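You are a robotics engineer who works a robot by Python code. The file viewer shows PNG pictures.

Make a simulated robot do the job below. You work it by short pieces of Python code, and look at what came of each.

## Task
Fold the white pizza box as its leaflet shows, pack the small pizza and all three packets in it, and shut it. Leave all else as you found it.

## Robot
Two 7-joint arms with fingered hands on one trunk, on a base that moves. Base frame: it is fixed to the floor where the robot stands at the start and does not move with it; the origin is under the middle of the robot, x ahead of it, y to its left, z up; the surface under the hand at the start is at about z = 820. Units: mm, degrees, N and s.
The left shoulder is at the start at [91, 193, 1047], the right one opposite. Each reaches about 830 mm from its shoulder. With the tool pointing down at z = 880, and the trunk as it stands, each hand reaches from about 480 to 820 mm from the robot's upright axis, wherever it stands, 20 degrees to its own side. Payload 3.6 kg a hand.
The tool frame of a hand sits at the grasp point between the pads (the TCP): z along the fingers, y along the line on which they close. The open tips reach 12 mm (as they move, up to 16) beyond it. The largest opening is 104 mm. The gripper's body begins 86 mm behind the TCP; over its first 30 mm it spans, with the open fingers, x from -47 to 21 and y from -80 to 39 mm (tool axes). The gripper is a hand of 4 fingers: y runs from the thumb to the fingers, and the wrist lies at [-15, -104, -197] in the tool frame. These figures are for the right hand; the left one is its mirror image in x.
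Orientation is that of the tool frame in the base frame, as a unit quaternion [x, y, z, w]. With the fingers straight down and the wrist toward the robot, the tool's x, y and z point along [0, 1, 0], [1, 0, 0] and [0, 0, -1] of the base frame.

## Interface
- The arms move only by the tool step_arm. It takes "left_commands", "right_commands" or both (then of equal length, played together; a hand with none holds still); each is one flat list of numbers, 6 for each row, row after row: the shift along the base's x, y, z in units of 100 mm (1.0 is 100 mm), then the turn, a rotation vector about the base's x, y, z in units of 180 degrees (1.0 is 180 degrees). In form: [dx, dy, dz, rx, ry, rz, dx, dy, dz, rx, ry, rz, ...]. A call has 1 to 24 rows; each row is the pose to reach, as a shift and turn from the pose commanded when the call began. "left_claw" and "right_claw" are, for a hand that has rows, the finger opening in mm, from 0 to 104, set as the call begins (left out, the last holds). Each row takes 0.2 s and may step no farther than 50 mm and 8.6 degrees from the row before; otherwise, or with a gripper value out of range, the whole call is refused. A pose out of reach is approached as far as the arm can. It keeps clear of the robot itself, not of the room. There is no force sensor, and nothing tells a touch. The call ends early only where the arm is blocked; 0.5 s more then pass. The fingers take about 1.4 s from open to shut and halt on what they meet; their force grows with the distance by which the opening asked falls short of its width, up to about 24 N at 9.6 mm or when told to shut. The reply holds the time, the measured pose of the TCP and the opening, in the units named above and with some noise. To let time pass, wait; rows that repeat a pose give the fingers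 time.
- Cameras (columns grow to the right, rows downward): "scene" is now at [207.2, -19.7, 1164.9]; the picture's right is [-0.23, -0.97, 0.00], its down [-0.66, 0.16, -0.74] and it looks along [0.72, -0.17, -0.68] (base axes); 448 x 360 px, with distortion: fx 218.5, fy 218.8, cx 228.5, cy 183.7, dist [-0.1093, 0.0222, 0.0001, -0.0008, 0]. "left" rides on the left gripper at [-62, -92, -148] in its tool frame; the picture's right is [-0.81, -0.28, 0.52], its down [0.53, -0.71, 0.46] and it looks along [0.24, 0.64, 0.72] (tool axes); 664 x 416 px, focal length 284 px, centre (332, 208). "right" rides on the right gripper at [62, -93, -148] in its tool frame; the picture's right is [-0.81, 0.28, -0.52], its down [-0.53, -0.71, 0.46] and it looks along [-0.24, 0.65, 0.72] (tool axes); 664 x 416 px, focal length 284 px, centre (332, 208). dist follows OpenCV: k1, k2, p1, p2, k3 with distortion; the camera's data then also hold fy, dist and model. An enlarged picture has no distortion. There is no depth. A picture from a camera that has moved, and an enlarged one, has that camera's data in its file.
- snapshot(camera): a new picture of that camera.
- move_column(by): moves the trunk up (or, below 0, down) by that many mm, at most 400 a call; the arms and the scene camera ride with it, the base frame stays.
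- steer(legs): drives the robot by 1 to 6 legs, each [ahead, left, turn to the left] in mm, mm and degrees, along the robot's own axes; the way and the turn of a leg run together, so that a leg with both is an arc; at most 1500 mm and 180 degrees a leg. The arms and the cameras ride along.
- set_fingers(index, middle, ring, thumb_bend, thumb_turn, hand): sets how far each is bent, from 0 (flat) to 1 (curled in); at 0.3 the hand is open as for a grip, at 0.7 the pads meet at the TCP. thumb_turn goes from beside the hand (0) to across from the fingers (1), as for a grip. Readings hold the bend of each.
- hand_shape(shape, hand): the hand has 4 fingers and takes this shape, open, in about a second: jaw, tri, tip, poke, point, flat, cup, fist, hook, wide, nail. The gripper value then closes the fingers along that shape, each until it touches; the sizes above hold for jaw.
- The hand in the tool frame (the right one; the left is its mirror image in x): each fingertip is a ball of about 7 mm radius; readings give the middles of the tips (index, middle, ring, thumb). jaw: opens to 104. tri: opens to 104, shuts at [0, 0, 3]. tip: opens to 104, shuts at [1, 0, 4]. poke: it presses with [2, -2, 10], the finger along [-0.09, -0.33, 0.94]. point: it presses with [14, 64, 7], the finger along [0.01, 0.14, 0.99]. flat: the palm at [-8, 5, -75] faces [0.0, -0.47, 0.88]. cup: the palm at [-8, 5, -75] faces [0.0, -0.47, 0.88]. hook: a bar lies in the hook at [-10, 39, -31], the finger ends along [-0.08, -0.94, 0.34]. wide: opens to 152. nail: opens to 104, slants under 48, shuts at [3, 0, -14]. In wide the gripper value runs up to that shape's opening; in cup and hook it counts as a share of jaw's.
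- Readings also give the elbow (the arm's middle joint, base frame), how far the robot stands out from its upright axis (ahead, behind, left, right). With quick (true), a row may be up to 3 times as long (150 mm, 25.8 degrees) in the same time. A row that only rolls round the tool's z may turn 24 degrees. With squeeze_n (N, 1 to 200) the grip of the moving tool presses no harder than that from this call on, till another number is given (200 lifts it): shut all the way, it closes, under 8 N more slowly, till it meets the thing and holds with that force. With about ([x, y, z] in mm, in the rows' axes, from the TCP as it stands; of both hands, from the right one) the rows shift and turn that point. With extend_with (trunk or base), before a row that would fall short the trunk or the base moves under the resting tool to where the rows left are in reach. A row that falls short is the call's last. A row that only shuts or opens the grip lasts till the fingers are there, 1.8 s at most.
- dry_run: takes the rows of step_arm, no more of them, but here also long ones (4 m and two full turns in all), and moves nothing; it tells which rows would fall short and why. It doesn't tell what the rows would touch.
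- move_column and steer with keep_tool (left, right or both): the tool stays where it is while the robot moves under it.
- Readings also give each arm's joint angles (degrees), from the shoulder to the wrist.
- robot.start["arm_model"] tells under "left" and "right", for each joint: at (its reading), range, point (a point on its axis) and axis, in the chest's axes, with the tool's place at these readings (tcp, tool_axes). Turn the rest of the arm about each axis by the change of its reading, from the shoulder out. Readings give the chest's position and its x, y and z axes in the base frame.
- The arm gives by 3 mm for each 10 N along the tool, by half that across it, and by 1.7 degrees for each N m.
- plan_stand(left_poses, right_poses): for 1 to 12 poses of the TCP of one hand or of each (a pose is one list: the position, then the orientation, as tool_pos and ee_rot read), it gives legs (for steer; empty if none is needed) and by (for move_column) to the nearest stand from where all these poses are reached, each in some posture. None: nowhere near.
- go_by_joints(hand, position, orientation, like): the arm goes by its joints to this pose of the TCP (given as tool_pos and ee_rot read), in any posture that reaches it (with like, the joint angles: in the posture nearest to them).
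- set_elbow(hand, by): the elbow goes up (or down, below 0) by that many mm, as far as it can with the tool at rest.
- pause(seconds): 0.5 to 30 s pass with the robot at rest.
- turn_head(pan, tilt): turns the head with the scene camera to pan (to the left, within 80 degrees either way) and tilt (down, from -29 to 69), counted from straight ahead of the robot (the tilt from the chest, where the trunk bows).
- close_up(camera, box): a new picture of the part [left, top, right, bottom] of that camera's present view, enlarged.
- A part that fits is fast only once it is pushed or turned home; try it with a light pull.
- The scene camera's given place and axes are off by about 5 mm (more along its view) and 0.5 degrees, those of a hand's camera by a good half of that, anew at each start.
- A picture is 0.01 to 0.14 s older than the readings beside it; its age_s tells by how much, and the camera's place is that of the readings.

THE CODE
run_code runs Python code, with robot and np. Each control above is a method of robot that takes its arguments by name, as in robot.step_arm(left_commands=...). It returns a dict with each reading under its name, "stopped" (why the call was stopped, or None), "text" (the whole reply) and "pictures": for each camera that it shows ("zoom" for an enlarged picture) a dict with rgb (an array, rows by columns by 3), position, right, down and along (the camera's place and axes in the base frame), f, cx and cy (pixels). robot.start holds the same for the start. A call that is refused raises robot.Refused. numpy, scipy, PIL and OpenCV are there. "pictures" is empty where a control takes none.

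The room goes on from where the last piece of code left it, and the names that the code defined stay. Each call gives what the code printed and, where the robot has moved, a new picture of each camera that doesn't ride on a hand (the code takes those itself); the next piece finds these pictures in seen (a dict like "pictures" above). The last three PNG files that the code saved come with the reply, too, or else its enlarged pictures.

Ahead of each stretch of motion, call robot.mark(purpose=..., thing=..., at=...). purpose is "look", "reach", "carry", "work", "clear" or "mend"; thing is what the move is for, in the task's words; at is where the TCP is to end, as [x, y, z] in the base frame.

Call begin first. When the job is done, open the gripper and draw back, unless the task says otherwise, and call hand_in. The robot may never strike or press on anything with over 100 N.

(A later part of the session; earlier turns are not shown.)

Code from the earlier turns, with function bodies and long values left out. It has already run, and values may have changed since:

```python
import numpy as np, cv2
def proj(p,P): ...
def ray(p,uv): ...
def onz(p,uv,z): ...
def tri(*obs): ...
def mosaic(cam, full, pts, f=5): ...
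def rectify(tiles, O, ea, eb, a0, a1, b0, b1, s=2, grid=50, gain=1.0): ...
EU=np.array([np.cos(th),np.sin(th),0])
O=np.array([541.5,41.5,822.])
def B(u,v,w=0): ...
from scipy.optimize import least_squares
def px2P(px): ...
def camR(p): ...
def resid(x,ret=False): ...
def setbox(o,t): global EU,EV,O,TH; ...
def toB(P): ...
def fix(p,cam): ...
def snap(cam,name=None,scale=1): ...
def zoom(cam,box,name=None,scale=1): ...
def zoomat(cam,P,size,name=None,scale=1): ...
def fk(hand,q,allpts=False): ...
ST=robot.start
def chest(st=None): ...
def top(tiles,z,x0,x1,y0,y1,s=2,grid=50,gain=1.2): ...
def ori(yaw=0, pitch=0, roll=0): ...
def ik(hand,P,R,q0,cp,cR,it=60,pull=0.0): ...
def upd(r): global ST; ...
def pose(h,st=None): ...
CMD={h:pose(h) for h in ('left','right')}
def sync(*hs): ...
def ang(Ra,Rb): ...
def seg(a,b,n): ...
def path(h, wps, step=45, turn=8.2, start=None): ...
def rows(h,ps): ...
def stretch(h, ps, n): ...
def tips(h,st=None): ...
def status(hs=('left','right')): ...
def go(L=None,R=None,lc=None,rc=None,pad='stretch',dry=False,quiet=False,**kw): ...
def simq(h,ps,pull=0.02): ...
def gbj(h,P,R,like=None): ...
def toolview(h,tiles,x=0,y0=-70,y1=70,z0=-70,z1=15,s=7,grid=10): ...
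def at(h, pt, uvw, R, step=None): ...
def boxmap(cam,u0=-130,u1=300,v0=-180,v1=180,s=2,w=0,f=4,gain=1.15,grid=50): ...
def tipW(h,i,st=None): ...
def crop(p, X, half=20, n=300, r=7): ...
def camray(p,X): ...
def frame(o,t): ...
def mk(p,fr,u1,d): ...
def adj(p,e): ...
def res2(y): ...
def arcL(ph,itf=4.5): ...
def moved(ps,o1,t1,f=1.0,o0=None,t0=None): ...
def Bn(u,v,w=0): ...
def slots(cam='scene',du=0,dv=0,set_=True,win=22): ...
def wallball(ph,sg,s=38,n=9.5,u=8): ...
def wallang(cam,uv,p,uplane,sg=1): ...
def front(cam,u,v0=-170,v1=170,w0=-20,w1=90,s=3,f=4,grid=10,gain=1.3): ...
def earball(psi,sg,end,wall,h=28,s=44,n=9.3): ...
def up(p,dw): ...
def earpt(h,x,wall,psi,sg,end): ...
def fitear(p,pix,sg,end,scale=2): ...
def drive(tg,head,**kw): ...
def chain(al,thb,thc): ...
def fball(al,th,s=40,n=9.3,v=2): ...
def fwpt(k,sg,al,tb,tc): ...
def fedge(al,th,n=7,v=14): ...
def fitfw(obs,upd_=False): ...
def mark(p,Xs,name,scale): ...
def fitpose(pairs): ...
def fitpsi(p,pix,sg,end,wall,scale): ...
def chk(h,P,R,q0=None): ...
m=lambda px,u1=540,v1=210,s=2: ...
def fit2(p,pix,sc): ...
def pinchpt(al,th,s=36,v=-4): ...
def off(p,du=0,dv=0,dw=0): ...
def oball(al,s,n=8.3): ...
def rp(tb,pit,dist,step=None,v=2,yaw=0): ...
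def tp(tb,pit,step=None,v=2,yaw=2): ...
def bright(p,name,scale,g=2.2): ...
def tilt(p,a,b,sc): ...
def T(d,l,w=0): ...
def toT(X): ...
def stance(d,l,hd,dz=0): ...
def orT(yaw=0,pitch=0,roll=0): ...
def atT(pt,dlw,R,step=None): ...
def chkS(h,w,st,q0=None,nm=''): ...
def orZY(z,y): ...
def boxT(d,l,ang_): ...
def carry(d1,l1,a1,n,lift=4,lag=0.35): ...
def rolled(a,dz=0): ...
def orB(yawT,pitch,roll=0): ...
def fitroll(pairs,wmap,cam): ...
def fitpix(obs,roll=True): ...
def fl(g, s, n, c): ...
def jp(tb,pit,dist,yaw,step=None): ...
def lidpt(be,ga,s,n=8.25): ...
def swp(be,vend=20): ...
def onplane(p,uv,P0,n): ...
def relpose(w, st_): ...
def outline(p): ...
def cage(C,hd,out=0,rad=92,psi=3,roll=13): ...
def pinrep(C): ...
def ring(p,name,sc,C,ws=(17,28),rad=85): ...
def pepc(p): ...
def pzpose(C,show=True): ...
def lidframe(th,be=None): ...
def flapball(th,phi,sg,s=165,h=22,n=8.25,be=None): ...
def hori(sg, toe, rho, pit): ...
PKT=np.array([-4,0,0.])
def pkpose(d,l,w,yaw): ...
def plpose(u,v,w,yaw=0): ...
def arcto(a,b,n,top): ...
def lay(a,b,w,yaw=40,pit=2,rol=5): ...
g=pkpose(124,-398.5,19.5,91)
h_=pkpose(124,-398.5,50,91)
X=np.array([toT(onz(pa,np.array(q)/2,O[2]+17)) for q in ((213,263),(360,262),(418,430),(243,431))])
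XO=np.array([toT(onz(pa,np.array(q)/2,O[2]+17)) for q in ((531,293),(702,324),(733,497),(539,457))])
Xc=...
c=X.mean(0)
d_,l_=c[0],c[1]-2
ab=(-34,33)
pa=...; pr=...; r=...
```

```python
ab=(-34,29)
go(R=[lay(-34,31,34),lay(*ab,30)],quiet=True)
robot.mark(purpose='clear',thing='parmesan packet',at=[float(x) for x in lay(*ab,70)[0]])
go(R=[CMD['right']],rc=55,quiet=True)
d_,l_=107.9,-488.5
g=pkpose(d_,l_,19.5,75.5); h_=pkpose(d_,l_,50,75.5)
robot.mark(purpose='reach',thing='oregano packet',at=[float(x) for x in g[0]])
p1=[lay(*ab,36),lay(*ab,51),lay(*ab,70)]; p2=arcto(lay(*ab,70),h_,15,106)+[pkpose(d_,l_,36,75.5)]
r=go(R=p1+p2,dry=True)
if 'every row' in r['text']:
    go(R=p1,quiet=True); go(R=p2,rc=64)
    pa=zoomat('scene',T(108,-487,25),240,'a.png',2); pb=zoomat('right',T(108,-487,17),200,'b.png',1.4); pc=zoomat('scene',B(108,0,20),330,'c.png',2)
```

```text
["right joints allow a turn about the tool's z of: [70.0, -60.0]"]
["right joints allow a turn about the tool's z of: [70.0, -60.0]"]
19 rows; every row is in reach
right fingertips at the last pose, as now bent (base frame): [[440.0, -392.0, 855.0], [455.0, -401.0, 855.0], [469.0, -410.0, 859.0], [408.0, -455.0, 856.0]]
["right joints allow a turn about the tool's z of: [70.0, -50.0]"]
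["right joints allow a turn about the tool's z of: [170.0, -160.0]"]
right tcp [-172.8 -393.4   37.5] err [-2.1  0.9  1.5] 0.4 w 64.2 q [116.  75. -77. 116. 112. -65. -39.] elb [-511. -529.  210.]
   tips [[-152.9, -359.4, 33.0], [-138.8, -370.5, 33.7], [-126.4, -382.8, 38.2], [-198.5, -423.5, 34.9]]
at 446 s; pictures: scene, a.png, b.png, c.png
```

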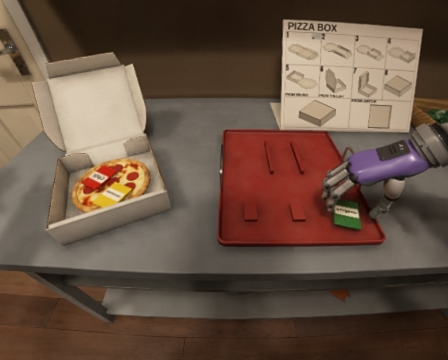

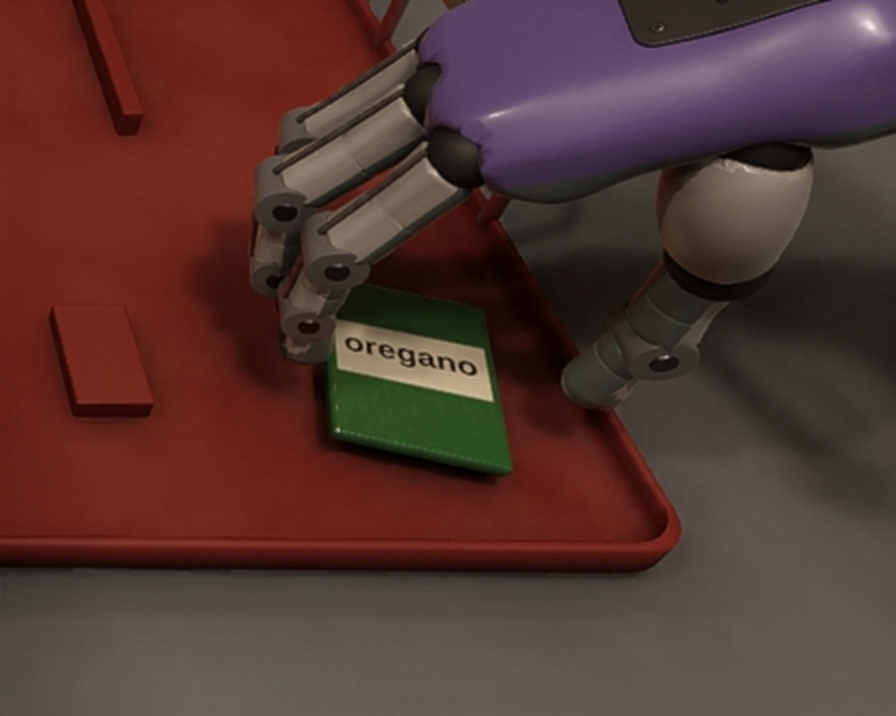

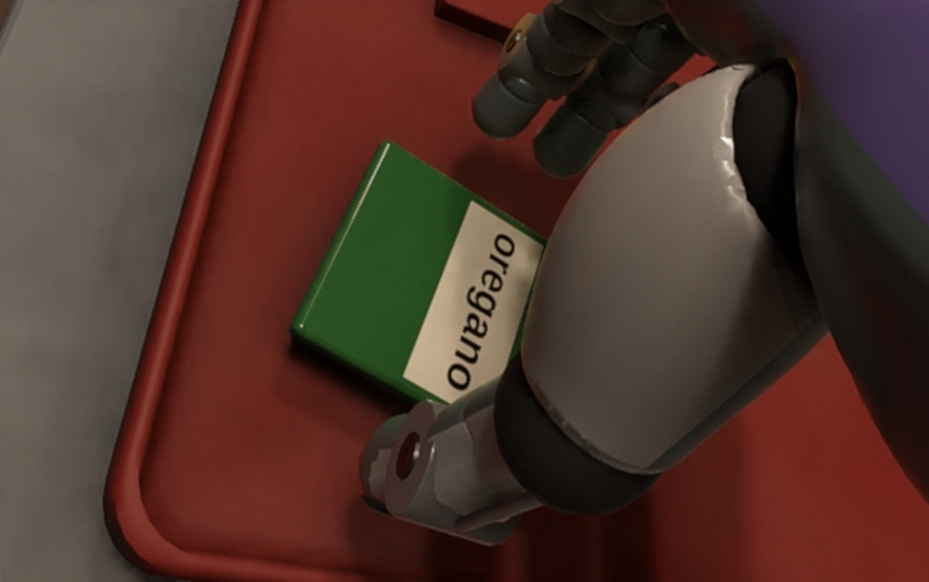

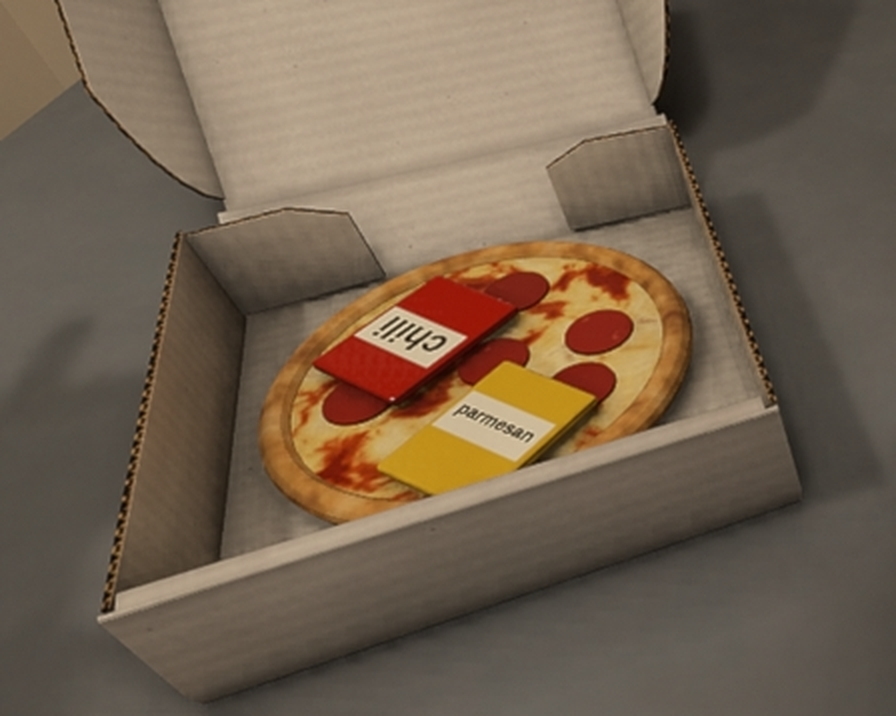

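```python
Xc=np.array([toB(onz(pc,np.array(q)/2,O[2]+21)) for q in ((444,277),(519,307),(390,400),(315,364))]); print(Xc.round(1))
Xp=np.array([toB(onz(pc,np.array(q)/2,O[2]+21)) for q in ((377,465),(506,361),(598,398))]); Xp=np.vstack([Xp,Xp[0]+Xp[2]-Xp[1]]); print(Xp.round(1))
im=boxmap('scene',-20,240,-130,130,s=3,w=19,grid=20); im.save('bm.png')
```

```text
[[172.6  11.2  21. ]
 [136.7 -17.3  21. ]
 [ 99.1  34.4  21. ]
 [134.8  62.   21. ]]
[[ 63.9  39.4  21. ]
 [103.1  -9.4  21. ]
 [ 64.8 -40.8  21. ]
 [ 25.6   8.   21. ]]
at 446 s; pictures: bm.png
```

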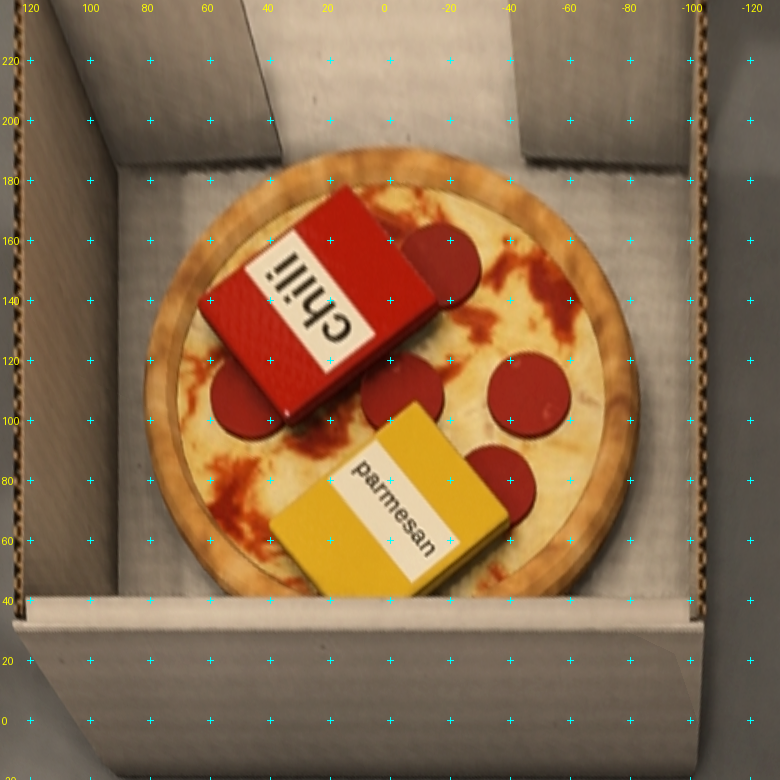

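```python
d_,l_=109,-488
go(R=[pkpose(d_,l_,27,75.5),pkpose(d_,l_,21,75.5),pkpose(d_,l_,18.5,75.5)],quiet=True)
go(R=[CMD['right']],rc=0,quiet=True); print(ST['right_grip_width'],[toT(tipW('right',i)).round(1) for i in range(4)])
def og(w): return at('right',PKT,(119,-49,w),ori(2,2,5))
if 42<ST['right_grip_width']<50:
    robot.mark(purpose='carry',thing='oregano packet',at=[float(x) for x in og(30)[0]])
    a=pkpose(d_,l_,48,75.5)
    pr=[pkpose(d_,l_,24,75.5),pkpose(d_,l_,34,75.5),a]+arcto(a,og(72),15,108)+[og(56),og(42),og(34),og(30.5)]
    r=go(R=pr,dry=True)
    if 'every row' in r['text']:
        go(R=pr)
        pa=zoomat('scene',B(108,0,20),330,'a.png',2); pb=snap('right','b.png',1.4)
```

```text
["right joints allow a turn about the tool's z of: [170.0, -160.0]"]
["right joints allow a turn about the tool's z of: [170.0, -160.0]"]
46.2 [array([ 103.9, -458.7,   15.8]), array([ 121. , -462.3,   15. ]), array([ 136.5, -468. ,   19.5]), array([  94.2, -519.2,   16.7])]
22 rows; every row is in reach
right fingertips at the last pose, as now bent (base frame): [[694.0, -27.0, 851.0], [697.0, -44.0, 849.0], [698.0, -61.0, 852.0], [634.0, -43.0, 849.0]]
["right joints allow a turn about the tool's z of: [40.0, -80.0]"]
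right tcp [119.7 -44.3  30.6] err [ 0.8  0.7 -0.2] 0.3 w 44.7 q [127.  -5. -92.  74.  61. -63.  62.] elb [-183. -299.  227.]
   tips [[147.7, -36.3, 28.6], [147.6, -53.1, 27.4], [148.2, -70.5, 29.2], [86.9, -44.5, 26.9]]
at 453 s; pictures: scene, a.png, b.png
```

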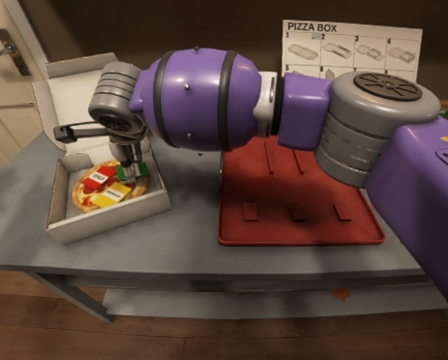

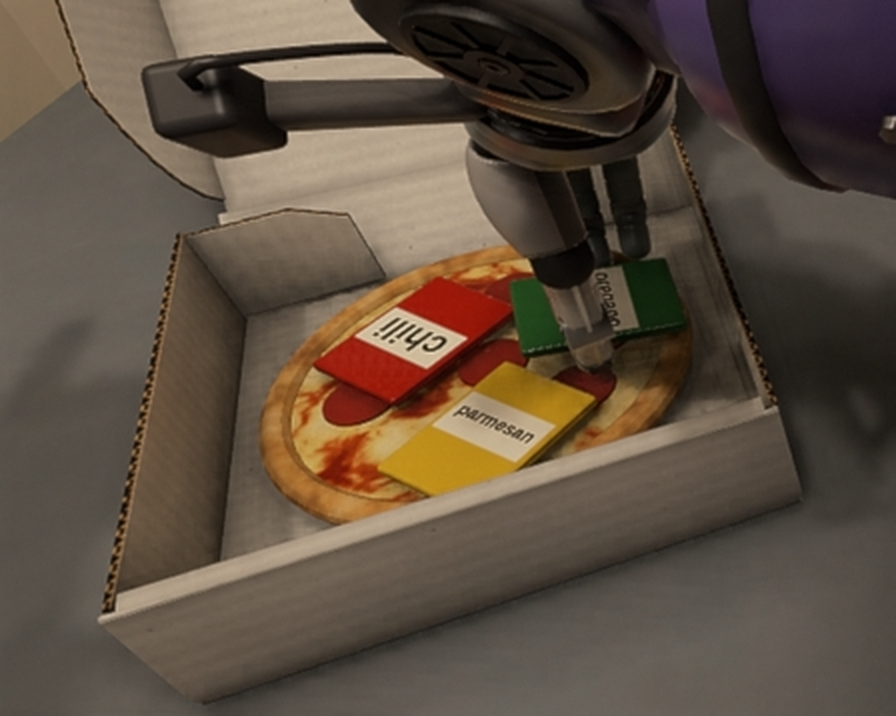

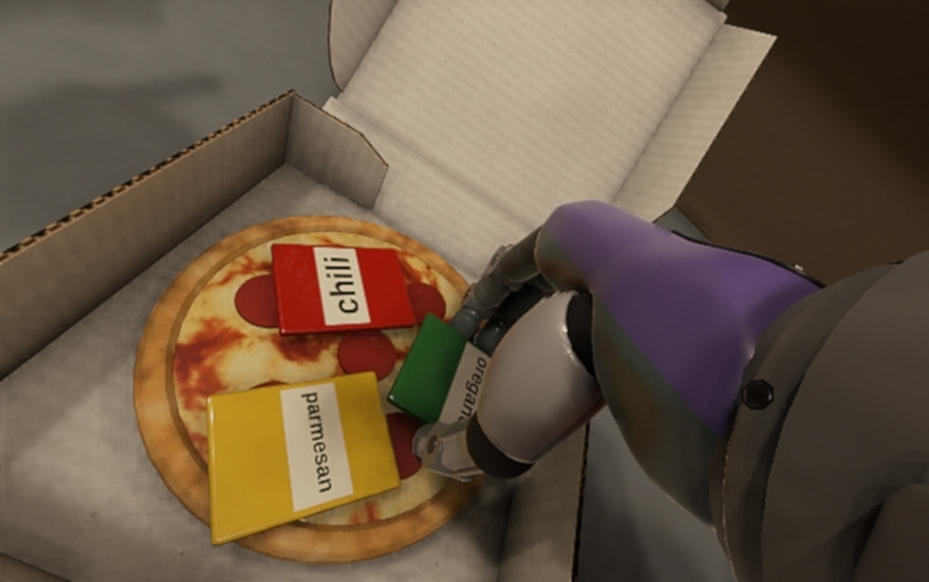

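```python
w_=(B(150,-215,140),hori(-1,-8,22,8))
robot.mark(purpose='clear',thing='oregano packet',at=[float(x) for x in w_[0]])
go(R=[CMD['right']],rc=58,quiet=True)
go(R=[og(37),og(52),og(74)]+path('right',[(B(130,-110,115),hori(-1,-5,12,5)),w_],start=og(74)))
pa=zoomat('scene',B(200,0,80),520,'a.png',2)
im=boxmap('scene',-20,240,-130,130,s=3,w=21,grid=20); im.save('bm.png')
```

```text
["right joints allow a turn about the tool's z of: [40.0, -80.0]"]
["right joints allow a turn about the tool's z of: [80.0, -40.0]"]
right tcp [ 151.5 -214.6  140.9] err [1.5 0.4 0.9] 0.5 w 58.1 q [124.  16. -71.  65.  89. -58.  19.] elb [-230. -397.  224.]
   tips [[186.7, -202.3, 144.6], [188.6, -218.2, 137.9], [191.2, -234.0, 134.7], [114.2, -217.9, 133.1]]
at 456 s; pictures: scene, a.png, bm.png
```

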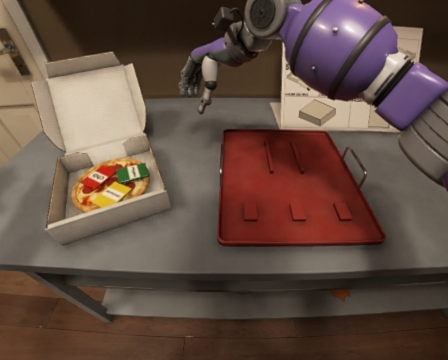

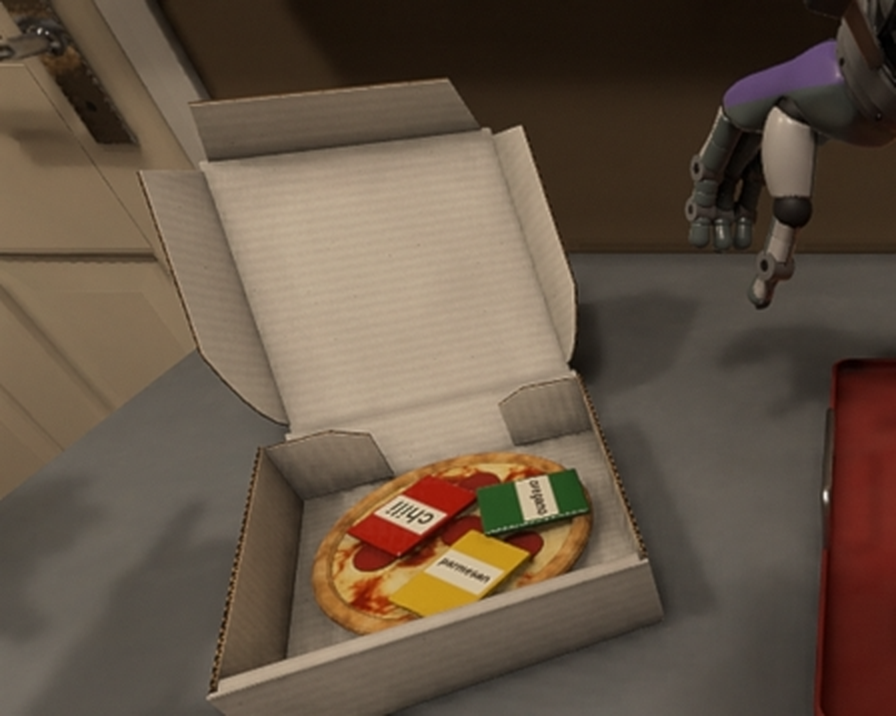

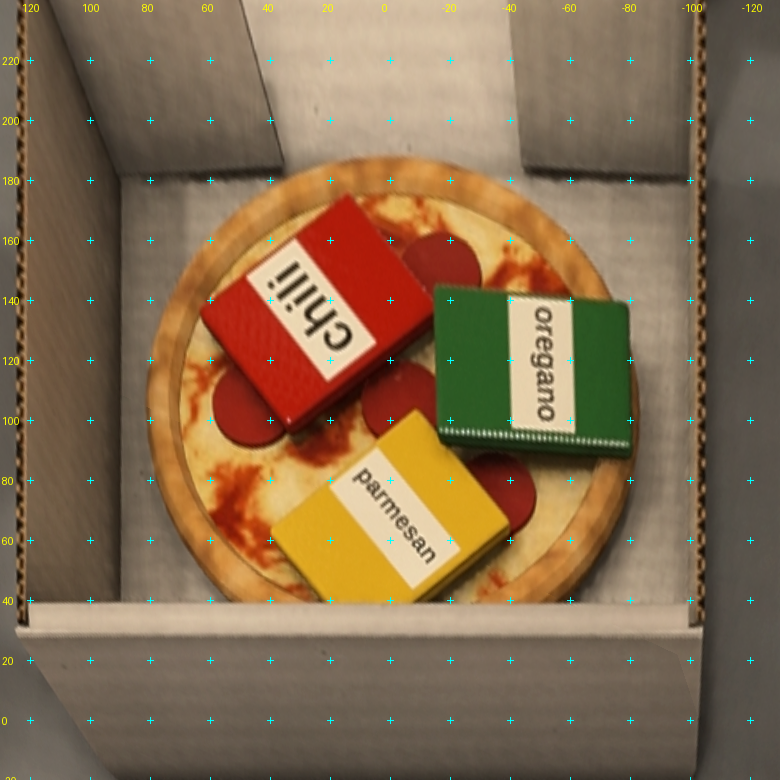

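```python
robot.mark(purpose='reach',thing='side flaps of the lid',at=[float(x) for x in B(330,-140,140)])
r=upd(robot.steer(legs=[[0.0,0.0,float(TH-ST['robot x, y, heading'][2])]],keep_tool='both')); sync()
print([l for l in r['text'].split('\n') if not l.startswith(('left_','right_'))])
r=upd(robot.hand_shape(shape='jaw',hand='left'))
status(); print(toB(np.array(ST['robot x, y, heading'][:2]+[0])),ST['robot x, y, heading'][2]-TH)
pa=zoomat('scene',B(200,0,80),520,'a.png',2)
im=boxmap('scene',-60,330,-170,170,s=2); im.save('bm.png')
```

```text
['t: 460.4', 'trunk travel left (down, up): [-269.0, 267.0]', 'robot x, y, heading: [59.4, -81.6, 8.0]', 'stands out: [721.0, 289.0, 476.0, 515.0]', 'chest position: [137.0, -70.5, 1052.7]', 'chest axes: [[0.8034, 0.1124, -0.5848], [-0.1386, 0.9904, 0.0], [0.5791, 0.081, 0.8112]]', 'head pan, tilt: [0.0, 45.1]']
left tcp [147.8 217.  138.8] err [ 0.   0.  -0.1] 0.0 w 92.9 q [ 95.  44. -24.  93.  67. -82.  26.] elb [-180.  397.  123.]
   tips [[200.7, 203.4, 144.3], [203.3, 217.8, 138.3], [211.5, 234.3, 136.5], [90.5, 223.6, 130.2]]
right tcp [ 153.7 -210.3  140.7] err [ 0.1  0.1 -0.1] 0.0 w 58.1 q [121.  58. -69.  93.  86. -58.  32.] elb [-204. -448.  215.]
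   tips [[188.8, -197.8, 144.5], [190.9, -213.7, 137.9], [193.6, -229.5, 134.8], [116.5, -213.8, 132.7]]
[-488.33   -3.   -821.95] 0.11124881505476392
at 464 s; pictures: scene, a.png, bm.png
```

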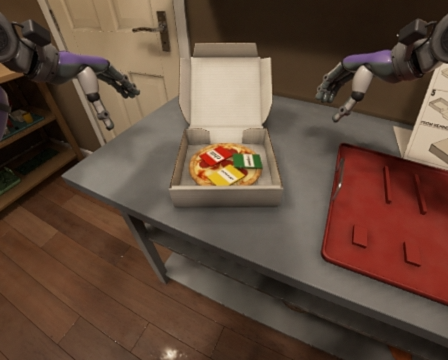

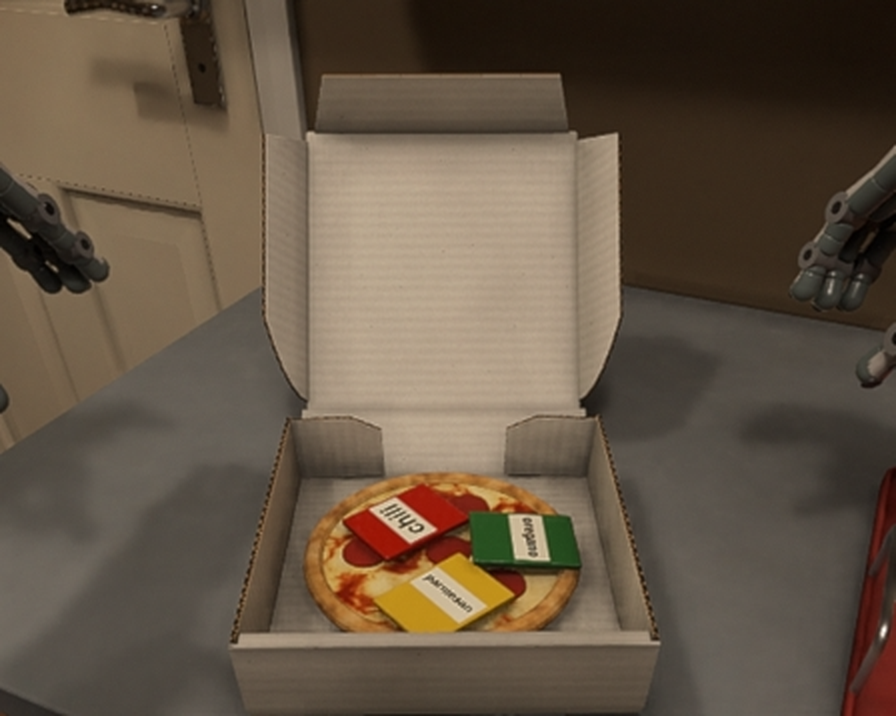

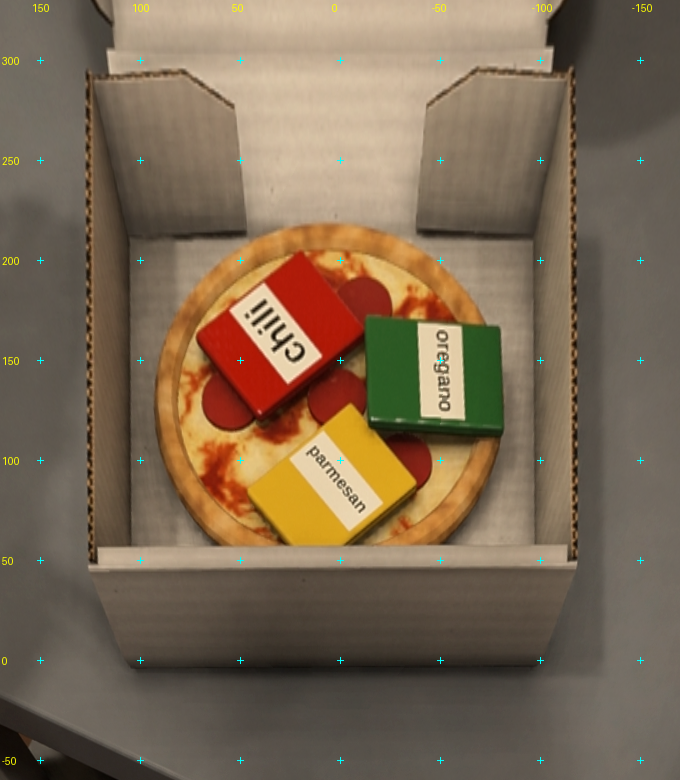

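```python
fitpose([((-1.75,103),(-3.5,105)),((-1.75,-103),(-3,-98.5)),((210.5,101),(211,105)),((210.5,-101),(211,-96.5))])
def lidpts(be,th,fL,fR,fF):
    K,es,ei=lidframe(th,be); ev=np.array([0,1.,0]); D={}
    for nm,sg,f in (('L',1,fL),('R',-1,fR)):
        fr=np.radians(f); t=np.sin(fr)*ei+sg*np.cos(fr)*ev
        D['K'+nm]=K+sg*103*ev; D['C'+nm]=K+203.3*es+sg*98*ev
        D['T'+nm]=K+181*es+sg*97*ev+43.5*t; D['U'+nm]=K+54*es+sg*97*ev+43.5*t; D['S'+nm]=K+181*es+sg*97*ev
        ff=np.radians(fF); D['F'+nm]=K+203*es+sg*81*ev+43.7*(np.cos(ff)*es+np.sin(ff)*ei)
        D['A'+nm]=np.array([-1.75,sg*104,51]); D['B'+nm]=np.array([210,sg*103.3,50]); D['G'+nm]=np.array([-1.75,sg*103,-1.5])
    return D
def fitlid(obs,x0,free=(0,1,2,3,4),base=False):
    x0=np.array(list(x0)+[0,0,0],float); fr=list(free)+([5,6,7] if base else [])
    def f(z):
        x=x0.copy(); x[fr]=z; D=lidpts(*x[:5]); t=np.radians(x[7]); out=[]
        for pp,sc,prs in obs:
            for k,uv in prs.items():
                n=D[k]; X=B(x[5]+n[0]*np.cos(t)-n[1]*np.sin(t),x[6]+n[0]*np.sin(t)+n[1]*np.cos(t),n[2])
                out+=list((proj(pp,X)-np.array(uv)/sc)*((X-pp['position'])@pp['along'])/pp['f'])
        return np.array(out)
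    s=least_squares(f,x0[fr]); x=x0.copy(); x[fr]=s.x; print('be,th,fL,fR,fF,du,dv,dt',x.round(1),'res',s.fun.round(1)); return x
x=fitlid([(pa,2,{'CL':(307,131),'CR':(577,131),'TL':(263,134),'TR':(619,134),'UL':(265,316),'UR':(622,316),'KL':(302,410),'KR':(586,410),'FL':(322,74),'FR':(560,73),'AL':(231,645),'AR':(661,642),'BL':(288,418),'BR':(598,418)})],[38,47,53,50,57],base=True)
pl_=snap('left','b.png',1.4); pr_=snap('right','c.png',1.4)
```

```text
shift [-0.5  3.4  0.2] res [ 0.9  1.4  1.1 -1.1 -1.3  0.1 -0.7 -0.4]
edge at u -85.7 vs table 25.8
be,th,fL,fR,fF,du,dv,dt [34.2 44.2 55.7 55.  70.1  0.9 -0.8  0.2] res [-0.1  1.2 -0.5  0.7  0.3 -1.1  0.7 -1.5 -0.6  1.   0.1  0.  -0.6  0.9  0.2 -0.2 -0.3 -0.2  0.5  0.1 -1.2  0.3  0.4  0.   0.2 -0.9  0.8 -2. ]
at 467 s; pictures: b.png, c.png
```

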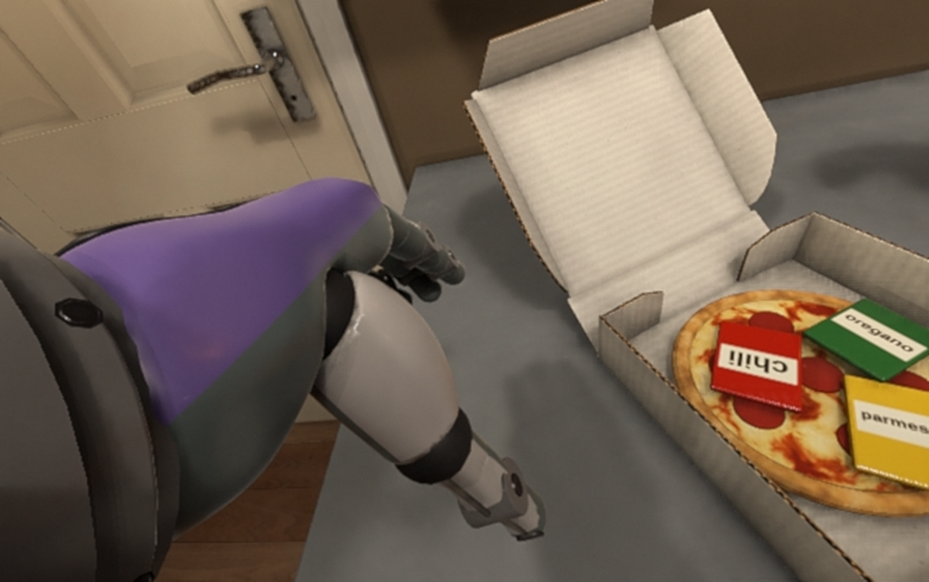

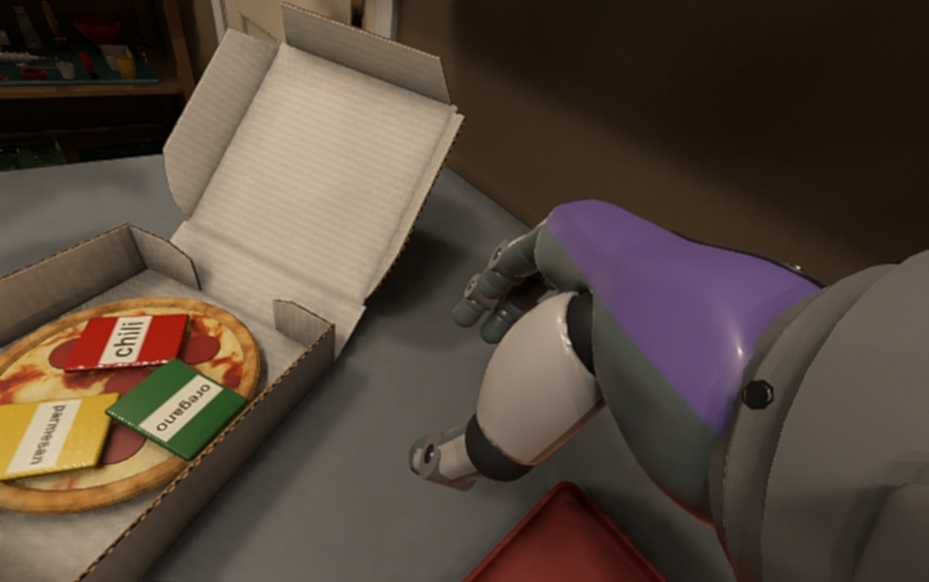

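```python
x=fitlid([(pa,2,{'CL':(307,131),'CR':(577,131),'TL':(263,134),'TR':(619,134),'UL':(265,316),'UR':(622,316),'KL':(302,410),'KR':(586,410),'FL':(322,74),'FR':(560,73),'AL':(231,645),'AR':(661,642),'BL':(288,418),'BR':(598,418)}),
(pl_,1.4,{'CL':(473,93),'CR':(655,27),'TR':(710,10),'UR':(777,135),'KR':(755,211),'KL':(568,299),'FL':(488,41),'TL':(466,101),'BR':(813,213),'BL':(599,317)}),
(pr_,1.4,{'CR':(457,106),'CL':(282,44),'TL':(229,29),'UL':(163,150),'KL':(184,221),'KR':(364,307),'FR':(440,58),'FL':(282,3),'TR':(463,117),'BL':(128,225),'BR':(334,326)})],[38,47,53,50,57],base=True)
```

```text
be,th,fL,fR,fF,du,dv,dt [33.6 43.8 56.9 56.7 69.7 -0.7 -0.3  0.1] res [ 0.3  3.  -0.3  2.6  1.3  0.  -0.2 -0.4  0.1  1.6 -0.7  0.7 -0.7  1.9  0.3  1.   0.1  1.2  0.6  1.6 -1.9  1.3  0.2  1.4 -0.1 -0.1  0.9 -1.1 -0.2
  2.4 -1.2  1.2  0.  -0.1  0.9  0.4  1.3  1.3 -1.1  3.   1.7  0.6 -1.2  0.6  1.3 -0.6  0.2  0.3  1.5  0.2  1.  -2.7  0.1 -3.7  0.6 -3.  -0.  -0.5
  3.1  0.8  1.2 -2.5 -1.4 -3.8  2.9 -3.2  0.8 -3.2  1.6 -2.4]
at 467 s; pictures: none, as the robot has not moved
```

```python
BETA=([44,56,93,125,145,162,180],[34,41,63,83,88.5,90,90])
IDX={'left':np.array([-6,29.5,5.5]),'right':np.array([6,29.5,5.5])}
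def sidepose(h,th,phi,n=8.25,hh=24,s=160,dv=0):
    sg=1 if h=='left' else -1
    toe=np.interp(th,[44,112],[-10,-8]); rho=np.interp(th,[44,112],[36,30]); pit=np.interp(th,[44,90,112,162],[30,18,11,0])
    return at(h,IDX[h],flapball(th,phi,sg,s,hh,n)+[0,dv,0],hori(sg,toe,rho,pit))
def approach(h): return path(h,[sidepose(h,44,56.5,55,26),sidepose(h,44,56.5,22,25)+(17,)])
SA=[(44,56.5,14),(44.5,57,9),(46,57.5,8.25)]+[(t,np.interp(t,[46,90],[57.5,63]),8.25) for t in (49,53,58,63,68,73,78,83,88)]+[(t,f,8.25) for t,f in ((93,67),(97,72),(101,78),(104,84),(107,89),(109,93),(110,95))]
SB=[(t,95,8.25) for t in (113,117,122,127,132,137,142,147,152,156,159,161,162)]
PL_=approach('left')+[sidepose('left',*a) for a in SA+SB]; PR_=approach('right')+[sidepose('right',*a) for a in SA+SB]
print(len(approach('left')),len(approach('right')))
go(L=PL_,R=PR_,dry=True)
cp,cR=chest()
for h in ('left','right'):
    q=None
    for a in (SA[0],SA[8],SA[-1],SB[5],SB[-1]): q=chk(h,*sidepose(h,*a),q)
print(flapball(44,56.5,1,160,24),flapball(162,95,1,160,24))
```

```text
7 7
39 rows; left hand would fall short: row 4 (row 4: the arm is stretched; short by 11.0 mm and 1.0 degrees; another posture of the arm reaches the last pose; with extend_with the robot looks for a place from which the rows are in reach)
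right hand would fall short: row 4 (row 4: the arm is stretched; short by 7.0 mm and 1.0 degrees; another posture of the arm reaches the last pose; with extend_with the robot looks for a place from which the rows are in reach)
left fingertips at the last pose, as now bent (base frame): [[609.0, 103.0, 902.0], [609.0, 118.0, 892.0], [610.0, 134.0, 887.0], [491.0, 109.0, 900.0]]
right fingertips at the last pose, as now bent (base frame): [[613.0, -103.0, 899.0], [617.0, -117.0, 891.0], [621.0, -132.0, 885.0], [543.0, -128.0, 898.0]]
left [337. 134. 134.] [113.  14. -18.  26.  80. -51. -29.] err 0.0 margin 24 elb [-89. 253. 180.]
left [249. 128. 187.] [103.  28. -27.  72.  68. -63.  15.] err 0.0 margin 51 elb [-124.  324.  135.]
left [121. 115. 186.] [100.  43. -32. 105.  69. -76.  44.] err 0.0 margin 39 elb [-166.  387.  137.]
left [ 53. 115. 141.] [ 94.  53. -35. 119.  73. -75.  55.] err 0.0 margin 25 elb [-208.  426.  134.]
left [ 24. 115.  79.] [ 88.  58. -39. 124.  72. -69.  58.] err 0.0 margin 20 elb [-236.  442.  126.]
right [ 337. -134.  134.] [116.  18. -43.  27. 104. -45. -28.] err 0.0 margin 25 elb [ -91. -274.  186.]
right [ 249. -128.  187.] [114.  38. -54.  73.  84. -48.  21.] err 0.0 margin 56 elb [-135. -372.  184.]
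right [ 121. -115.  186.] [115.  51. -56. 105.  76. -62.  51.] err 0.0 margin 39 elb [-181. -427.  195.]
right [  53. -115.  141.] [110.  59. -55. 119.  76. -64.  60.] err 0.0 margin 25 elb [-215. -453.  184.]
right [  24. -115.   79.] [103.  62. -58. 124.  73. -61.  63.] err 0.0 margin 20 elb [-234. -462.  167.]
[359.47 117.13 150.09] [ 52.22 103.13  76.77]
at 469 s; pictures: scene
```

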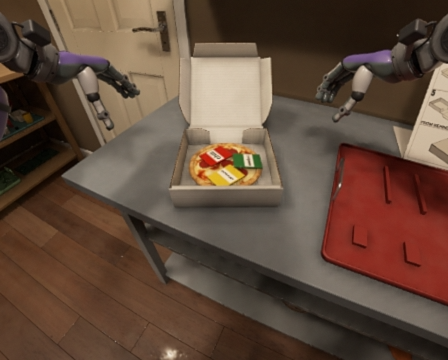

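```python
def sidepose(h,th,phi,n=8.25,hh=24,s=160,dv=0,out=0):
    sg=1 if h=='left' else -1
    toe=np.interp(th,[44,112],[-10,-8]); rho=np.interp(th,[44,112],[36,30]); pit=np.interp(th,[44,90,112,162],[36,20,12,0])
    return at(h,IDX[h],flapball(th,phi,sg,s,hh,n)+[0,dv+sg*out,0],hori(sg,toe,rho,pit))
def approach(h):
    a=sidepose(h,44,56.5,out=48); a=(a[0]-18*EU,a[1])
    return path(h,[a,sidepose(h,44,56.5,out=24)+(18,),sidepose(h,44,56.5,out=11)+(14,)])
r=go(L=approach('left'),R=approach('right'),dry=True)
if 'every row' in r['text']:
    robot.mark(purpose='reach',thing='side flaps of the lid',at=[float(x) for x in sidepose('right',44,56.5)[0]])
    go(L=approach('left'),R=approach('right'),lc=45,rc=45,squeeze_n=200)
    pa=zoomat('scene',B(340,0,140),420,'a.png',2); pl_=snap('left','b.png',1.4); pr_=snap('right','c.png',1.4)
```

```text
7 rows; every row is in reach
left fingertips at the last pose, as now bent (base frame): [[903.0, 171.0, 992.0], [910.0, 184.0, 983.0], [915.0, 199.0, 978.0], [809.0, 180.0, 921.0]]
right fingertips at the last pose, as now bent (base frame): [[919.0, -85.0, 976.0], [929.0, -97.0, 968.0], [937.0, -109.0, 962.0], [865.0, -108.0, 931.0]]
["left joints allow a turn about the tool's z of: [0.0, -90.0]", "right joints allow a turn about the tool's z of: [0.0, 0.0]"]
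left tcp [337.2 139.5 136.3] err [ 0.3 -0.9  2.8] 0.4 w 45.1 q [108.  15. -14.  32.  83. -49. -34.] elb [-94. 262. 152.]
   tips [[358.2, 127.8, 153.8], [367.2, 140.6, 146.2], [375.2, 156.0, 139.4], [314.5, 141.7, 116.3]]
right tcp [ 334.3 -141.2  134.5] err [-2.6 -0.9  1. ] 0.1 w 45.4 q [111.  22. -45.  35. 111. -40. -33.] elb [ -99. -295.  168.]
   tips [[357.1, -129.8, 152.9], [364.7, -142.0, 144.2], [372.9, -156.1, 139.2], [310.8, -143.1, 115.0]]
at 473 s; pictures: scene, a.png, b.png, c.png
```

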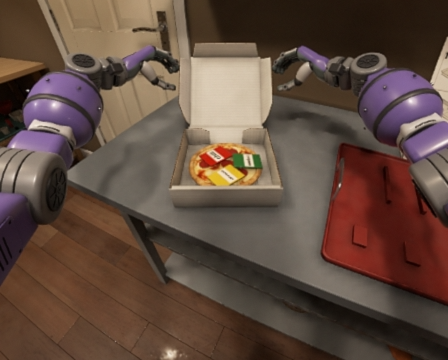

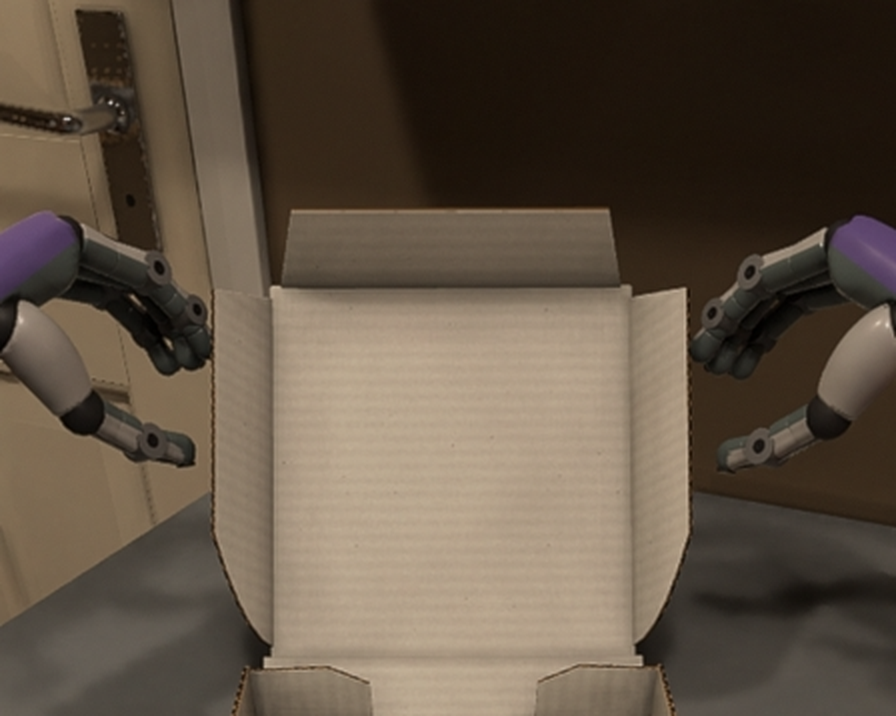

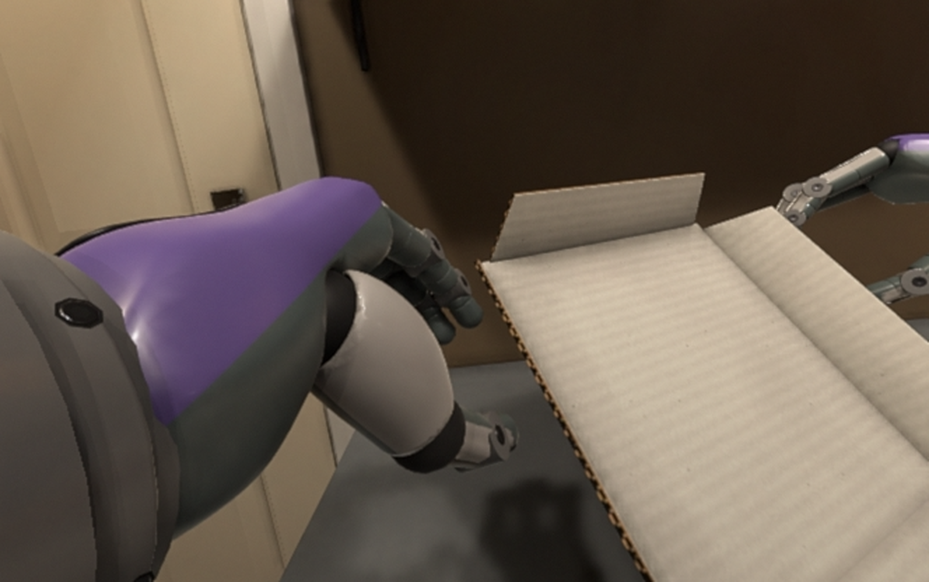

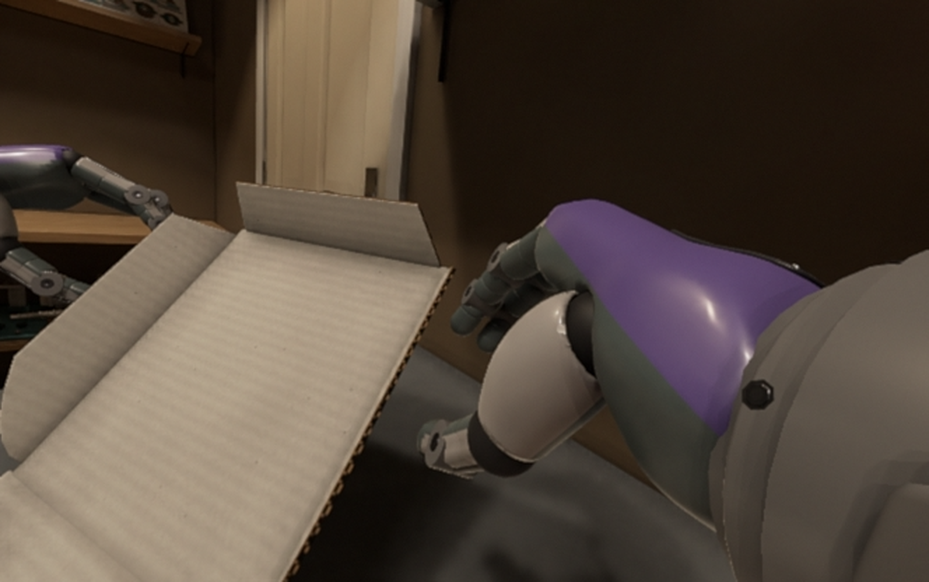

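```python
robot.mark(purpose='work',thing='lid of the pizza box',at=[float(x) for x in sidepose('right',162,95)[0]])
SA=[(44,56.5,12),(44.5,57,9),(46,58,8.25)]+[(t,np.interp(t,[46,88],[58,66]),8.25) for t in (49,53,58,63,68,73,78,83,87)]
go(L=[sidepose('left',*a,hh=23) for a in SA],R=[sidepose('right',*a,hh=23) for a in SA])
pa=zoomat('scene',B(230,0,150),480,'a.png',2); pl_=snap('left','b.png',1.4); pr_=snap('right','c.png',1.4)
```

```text
["left joints allow a turn about the tool's z of: [70.0, -120.0]", "right joints allow a turn about the tool's z of: [120.0, -80.0]"]
left tcp [201.8 128.1 196.1] err [-0.9  2.   1.2] 0.2 w 44.5 q [ 99.  32. -24.  87.  64. -69.  25.] elb [-139.  344.  119.]
   tips [[228.1, 116.3, 205.8], [233.3, 130.3, 198.2], [238.7, 146.8, 191.4], [174.7, 130.8, 182.8]]
right tcp [ 201.6 -127.9  192.9] err [-1.1 -1.7 -2. ] 0.3 w 45.3 q [123.  49. -70.  88.  84. -42.  36.] elb [-169. -414.  217.]
   tips [[228.7, -116.4, 204.0], [233.4, -129.8, 195.1], [239.5, -144.9, 189.9], [174.1, -129.9, 179.9]]
at 476 s; pictures: scene, a.png, b.png, c.png
```

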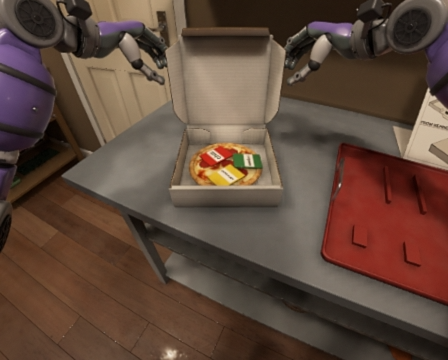

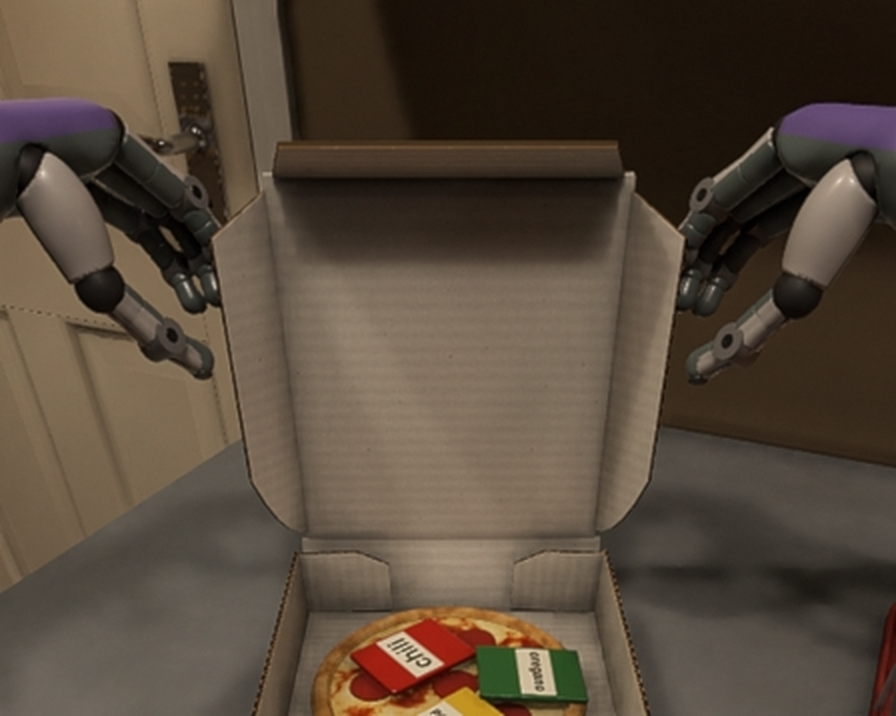

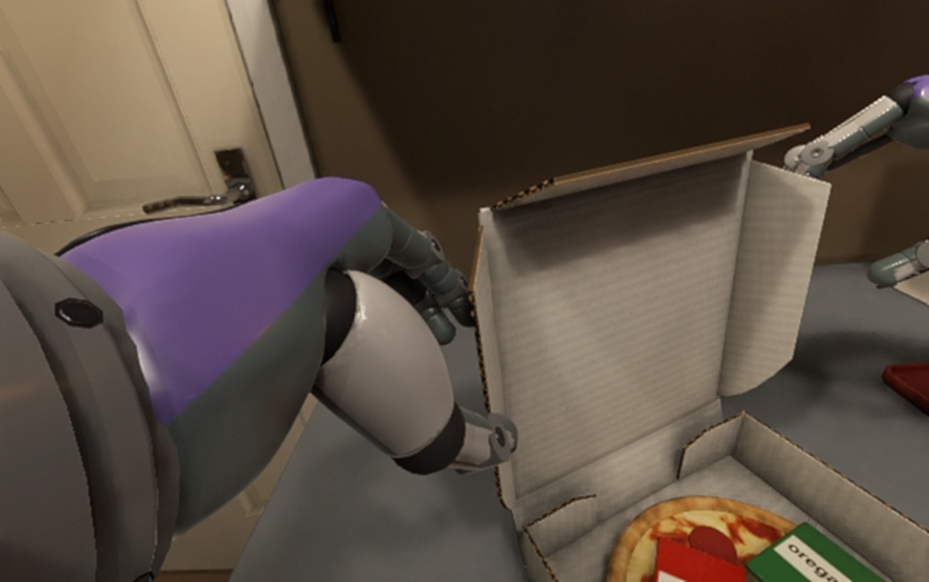

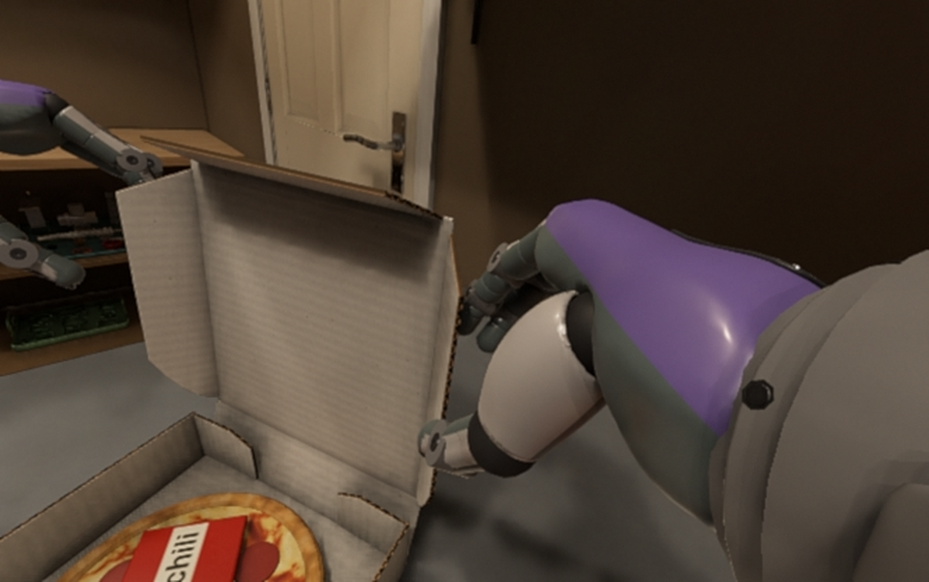

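```python
x=fitlid([(pa,2,{'CL':(262,173),'CR':(635,173),'TL':(213,238),'TR':(685,237),'UL':(247,479),'UR':(651,479),'KL':(301,538),'KR':(600,537),'BL':(296,551),'BR':(605,550),'FL':(278,143),'FR':(617,143)}),
(pl_,1.4,{'CL':(480,209),'CR':(752,150),'TR':(829,184),'UR':(793,357),'KR':(721,398),'BR':(745,413),'FR':(809,126)}),
(pr_,1.4,{'CR':(453,217),'CL':(191,161),'TL':(116,191),'UL':(150,358),'KL':(219,399),'BL':(194,413),'FL':(141,138)})],[60,87,62,62,66],base=True)
def contact(x):
    K,es,ei=lidframe(x[1],x[0]); 
    for h,sg,f in (('left',1,x[2]),('right',-1,x[3])):
        P,R=pose(h); X=toB(tipW(h,0)+1.5*R[:,2])-[x[5],x[6],0]; d=X-K; lat=sg*(X[1]-np.radians(x[7])*X[0])-97; fr=np.radians(f)
        print(h,'s',round(d@es,1),'h',round(lat*np.cos(fr)+(d@ei)*np.sin(fr),1),'n',round(lat*np.sin(fr)-(d@ei)*np.cos(fr),1))
contact(x)
```

```text
be,th,fL,fR,fF,du,dv,dt [68.4 85.4 55.4 55.2 69.1 -0.3 -2.2  0.5] res [-0.6  1.9 -0.7  1.4 -2.  -0.4  0.9 -0.7  2.1  2.5 -0.8  0.7 -0.5  1.6  0.4  0.7 -0.5  1.2  0.6  0.2 -0.4  1.1  0.4  0.7  0.   2.3 -0.9 -0.2  1.2
 -1.2 -0.5  0.  -0.8  0.4  0.4 -1.1  0.9 -0.4  2.5  0.6  1.5 -2.9  0.2 -1.8  0.  -0.3 -0.4 -0.9  0.4 -1.9 -0.6 -2. ]
left s 156.8 h 23.1 n 7.0
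right s 155.1 h 22.1 n 6.7
at 476 s; pictures: none, as the robot has not moved
```

```python
BETA=([44,56,85,110,125,145,162,180],[34,41,67,79,85,89,90,90])
SA2=[(87,60,7),(90,65,6.5),(93,70,6),(96,76,6),(99,82,5.5),(102,87,5.5),(105,91,5),(108,94,5),(110,95,5)]
go(L=[sidepose('left',*a,hh=22.5,s=156) for a in SA2],R=[sidepose('right',*a,hh=22.5,s=156) for a in SA2])
pa=zoomat('scene',B(170,0,140),440,'a.png',2); pl_=snap('left','b.png',1.4); pr_=snap('right','c.png',1.4)
```

```text
["left joints allow a turn about the tool's z of: [120.0, -150.0]", "right joints allow a turn about the tool's z of: [150.0, -130.0]"]
left tcp [121.2 112.1 183.5] err [ 1.9  0.1 -0.2] 0.3 w 45.3 q [ 95.  37. -24. 106.  63. -81.  42.] elb [-161.  366.  112.]
   tips [[149.2, 101.1, 189.8], [152.6, 115.1, 181.4], [156.6, 132.1, 174.9], [92.4, 114.6, 174.2]]
right tcp [ 116.7 -112.3  184.6] err [-2.7 -0.3  0.9] 0.1 w 45.5 q [126.  55. -71. 106.  79. -53.  54.] elb [-194. -442.  232.]
   tips [[145.3, -100.9, 191.1], [148.4, -114.9, 182.4], [153.4, -130.3, 177.1], [87.5, -114.4, 175.7]]
at 478 s; pictures: scene, a.png, b.png, c.png
```

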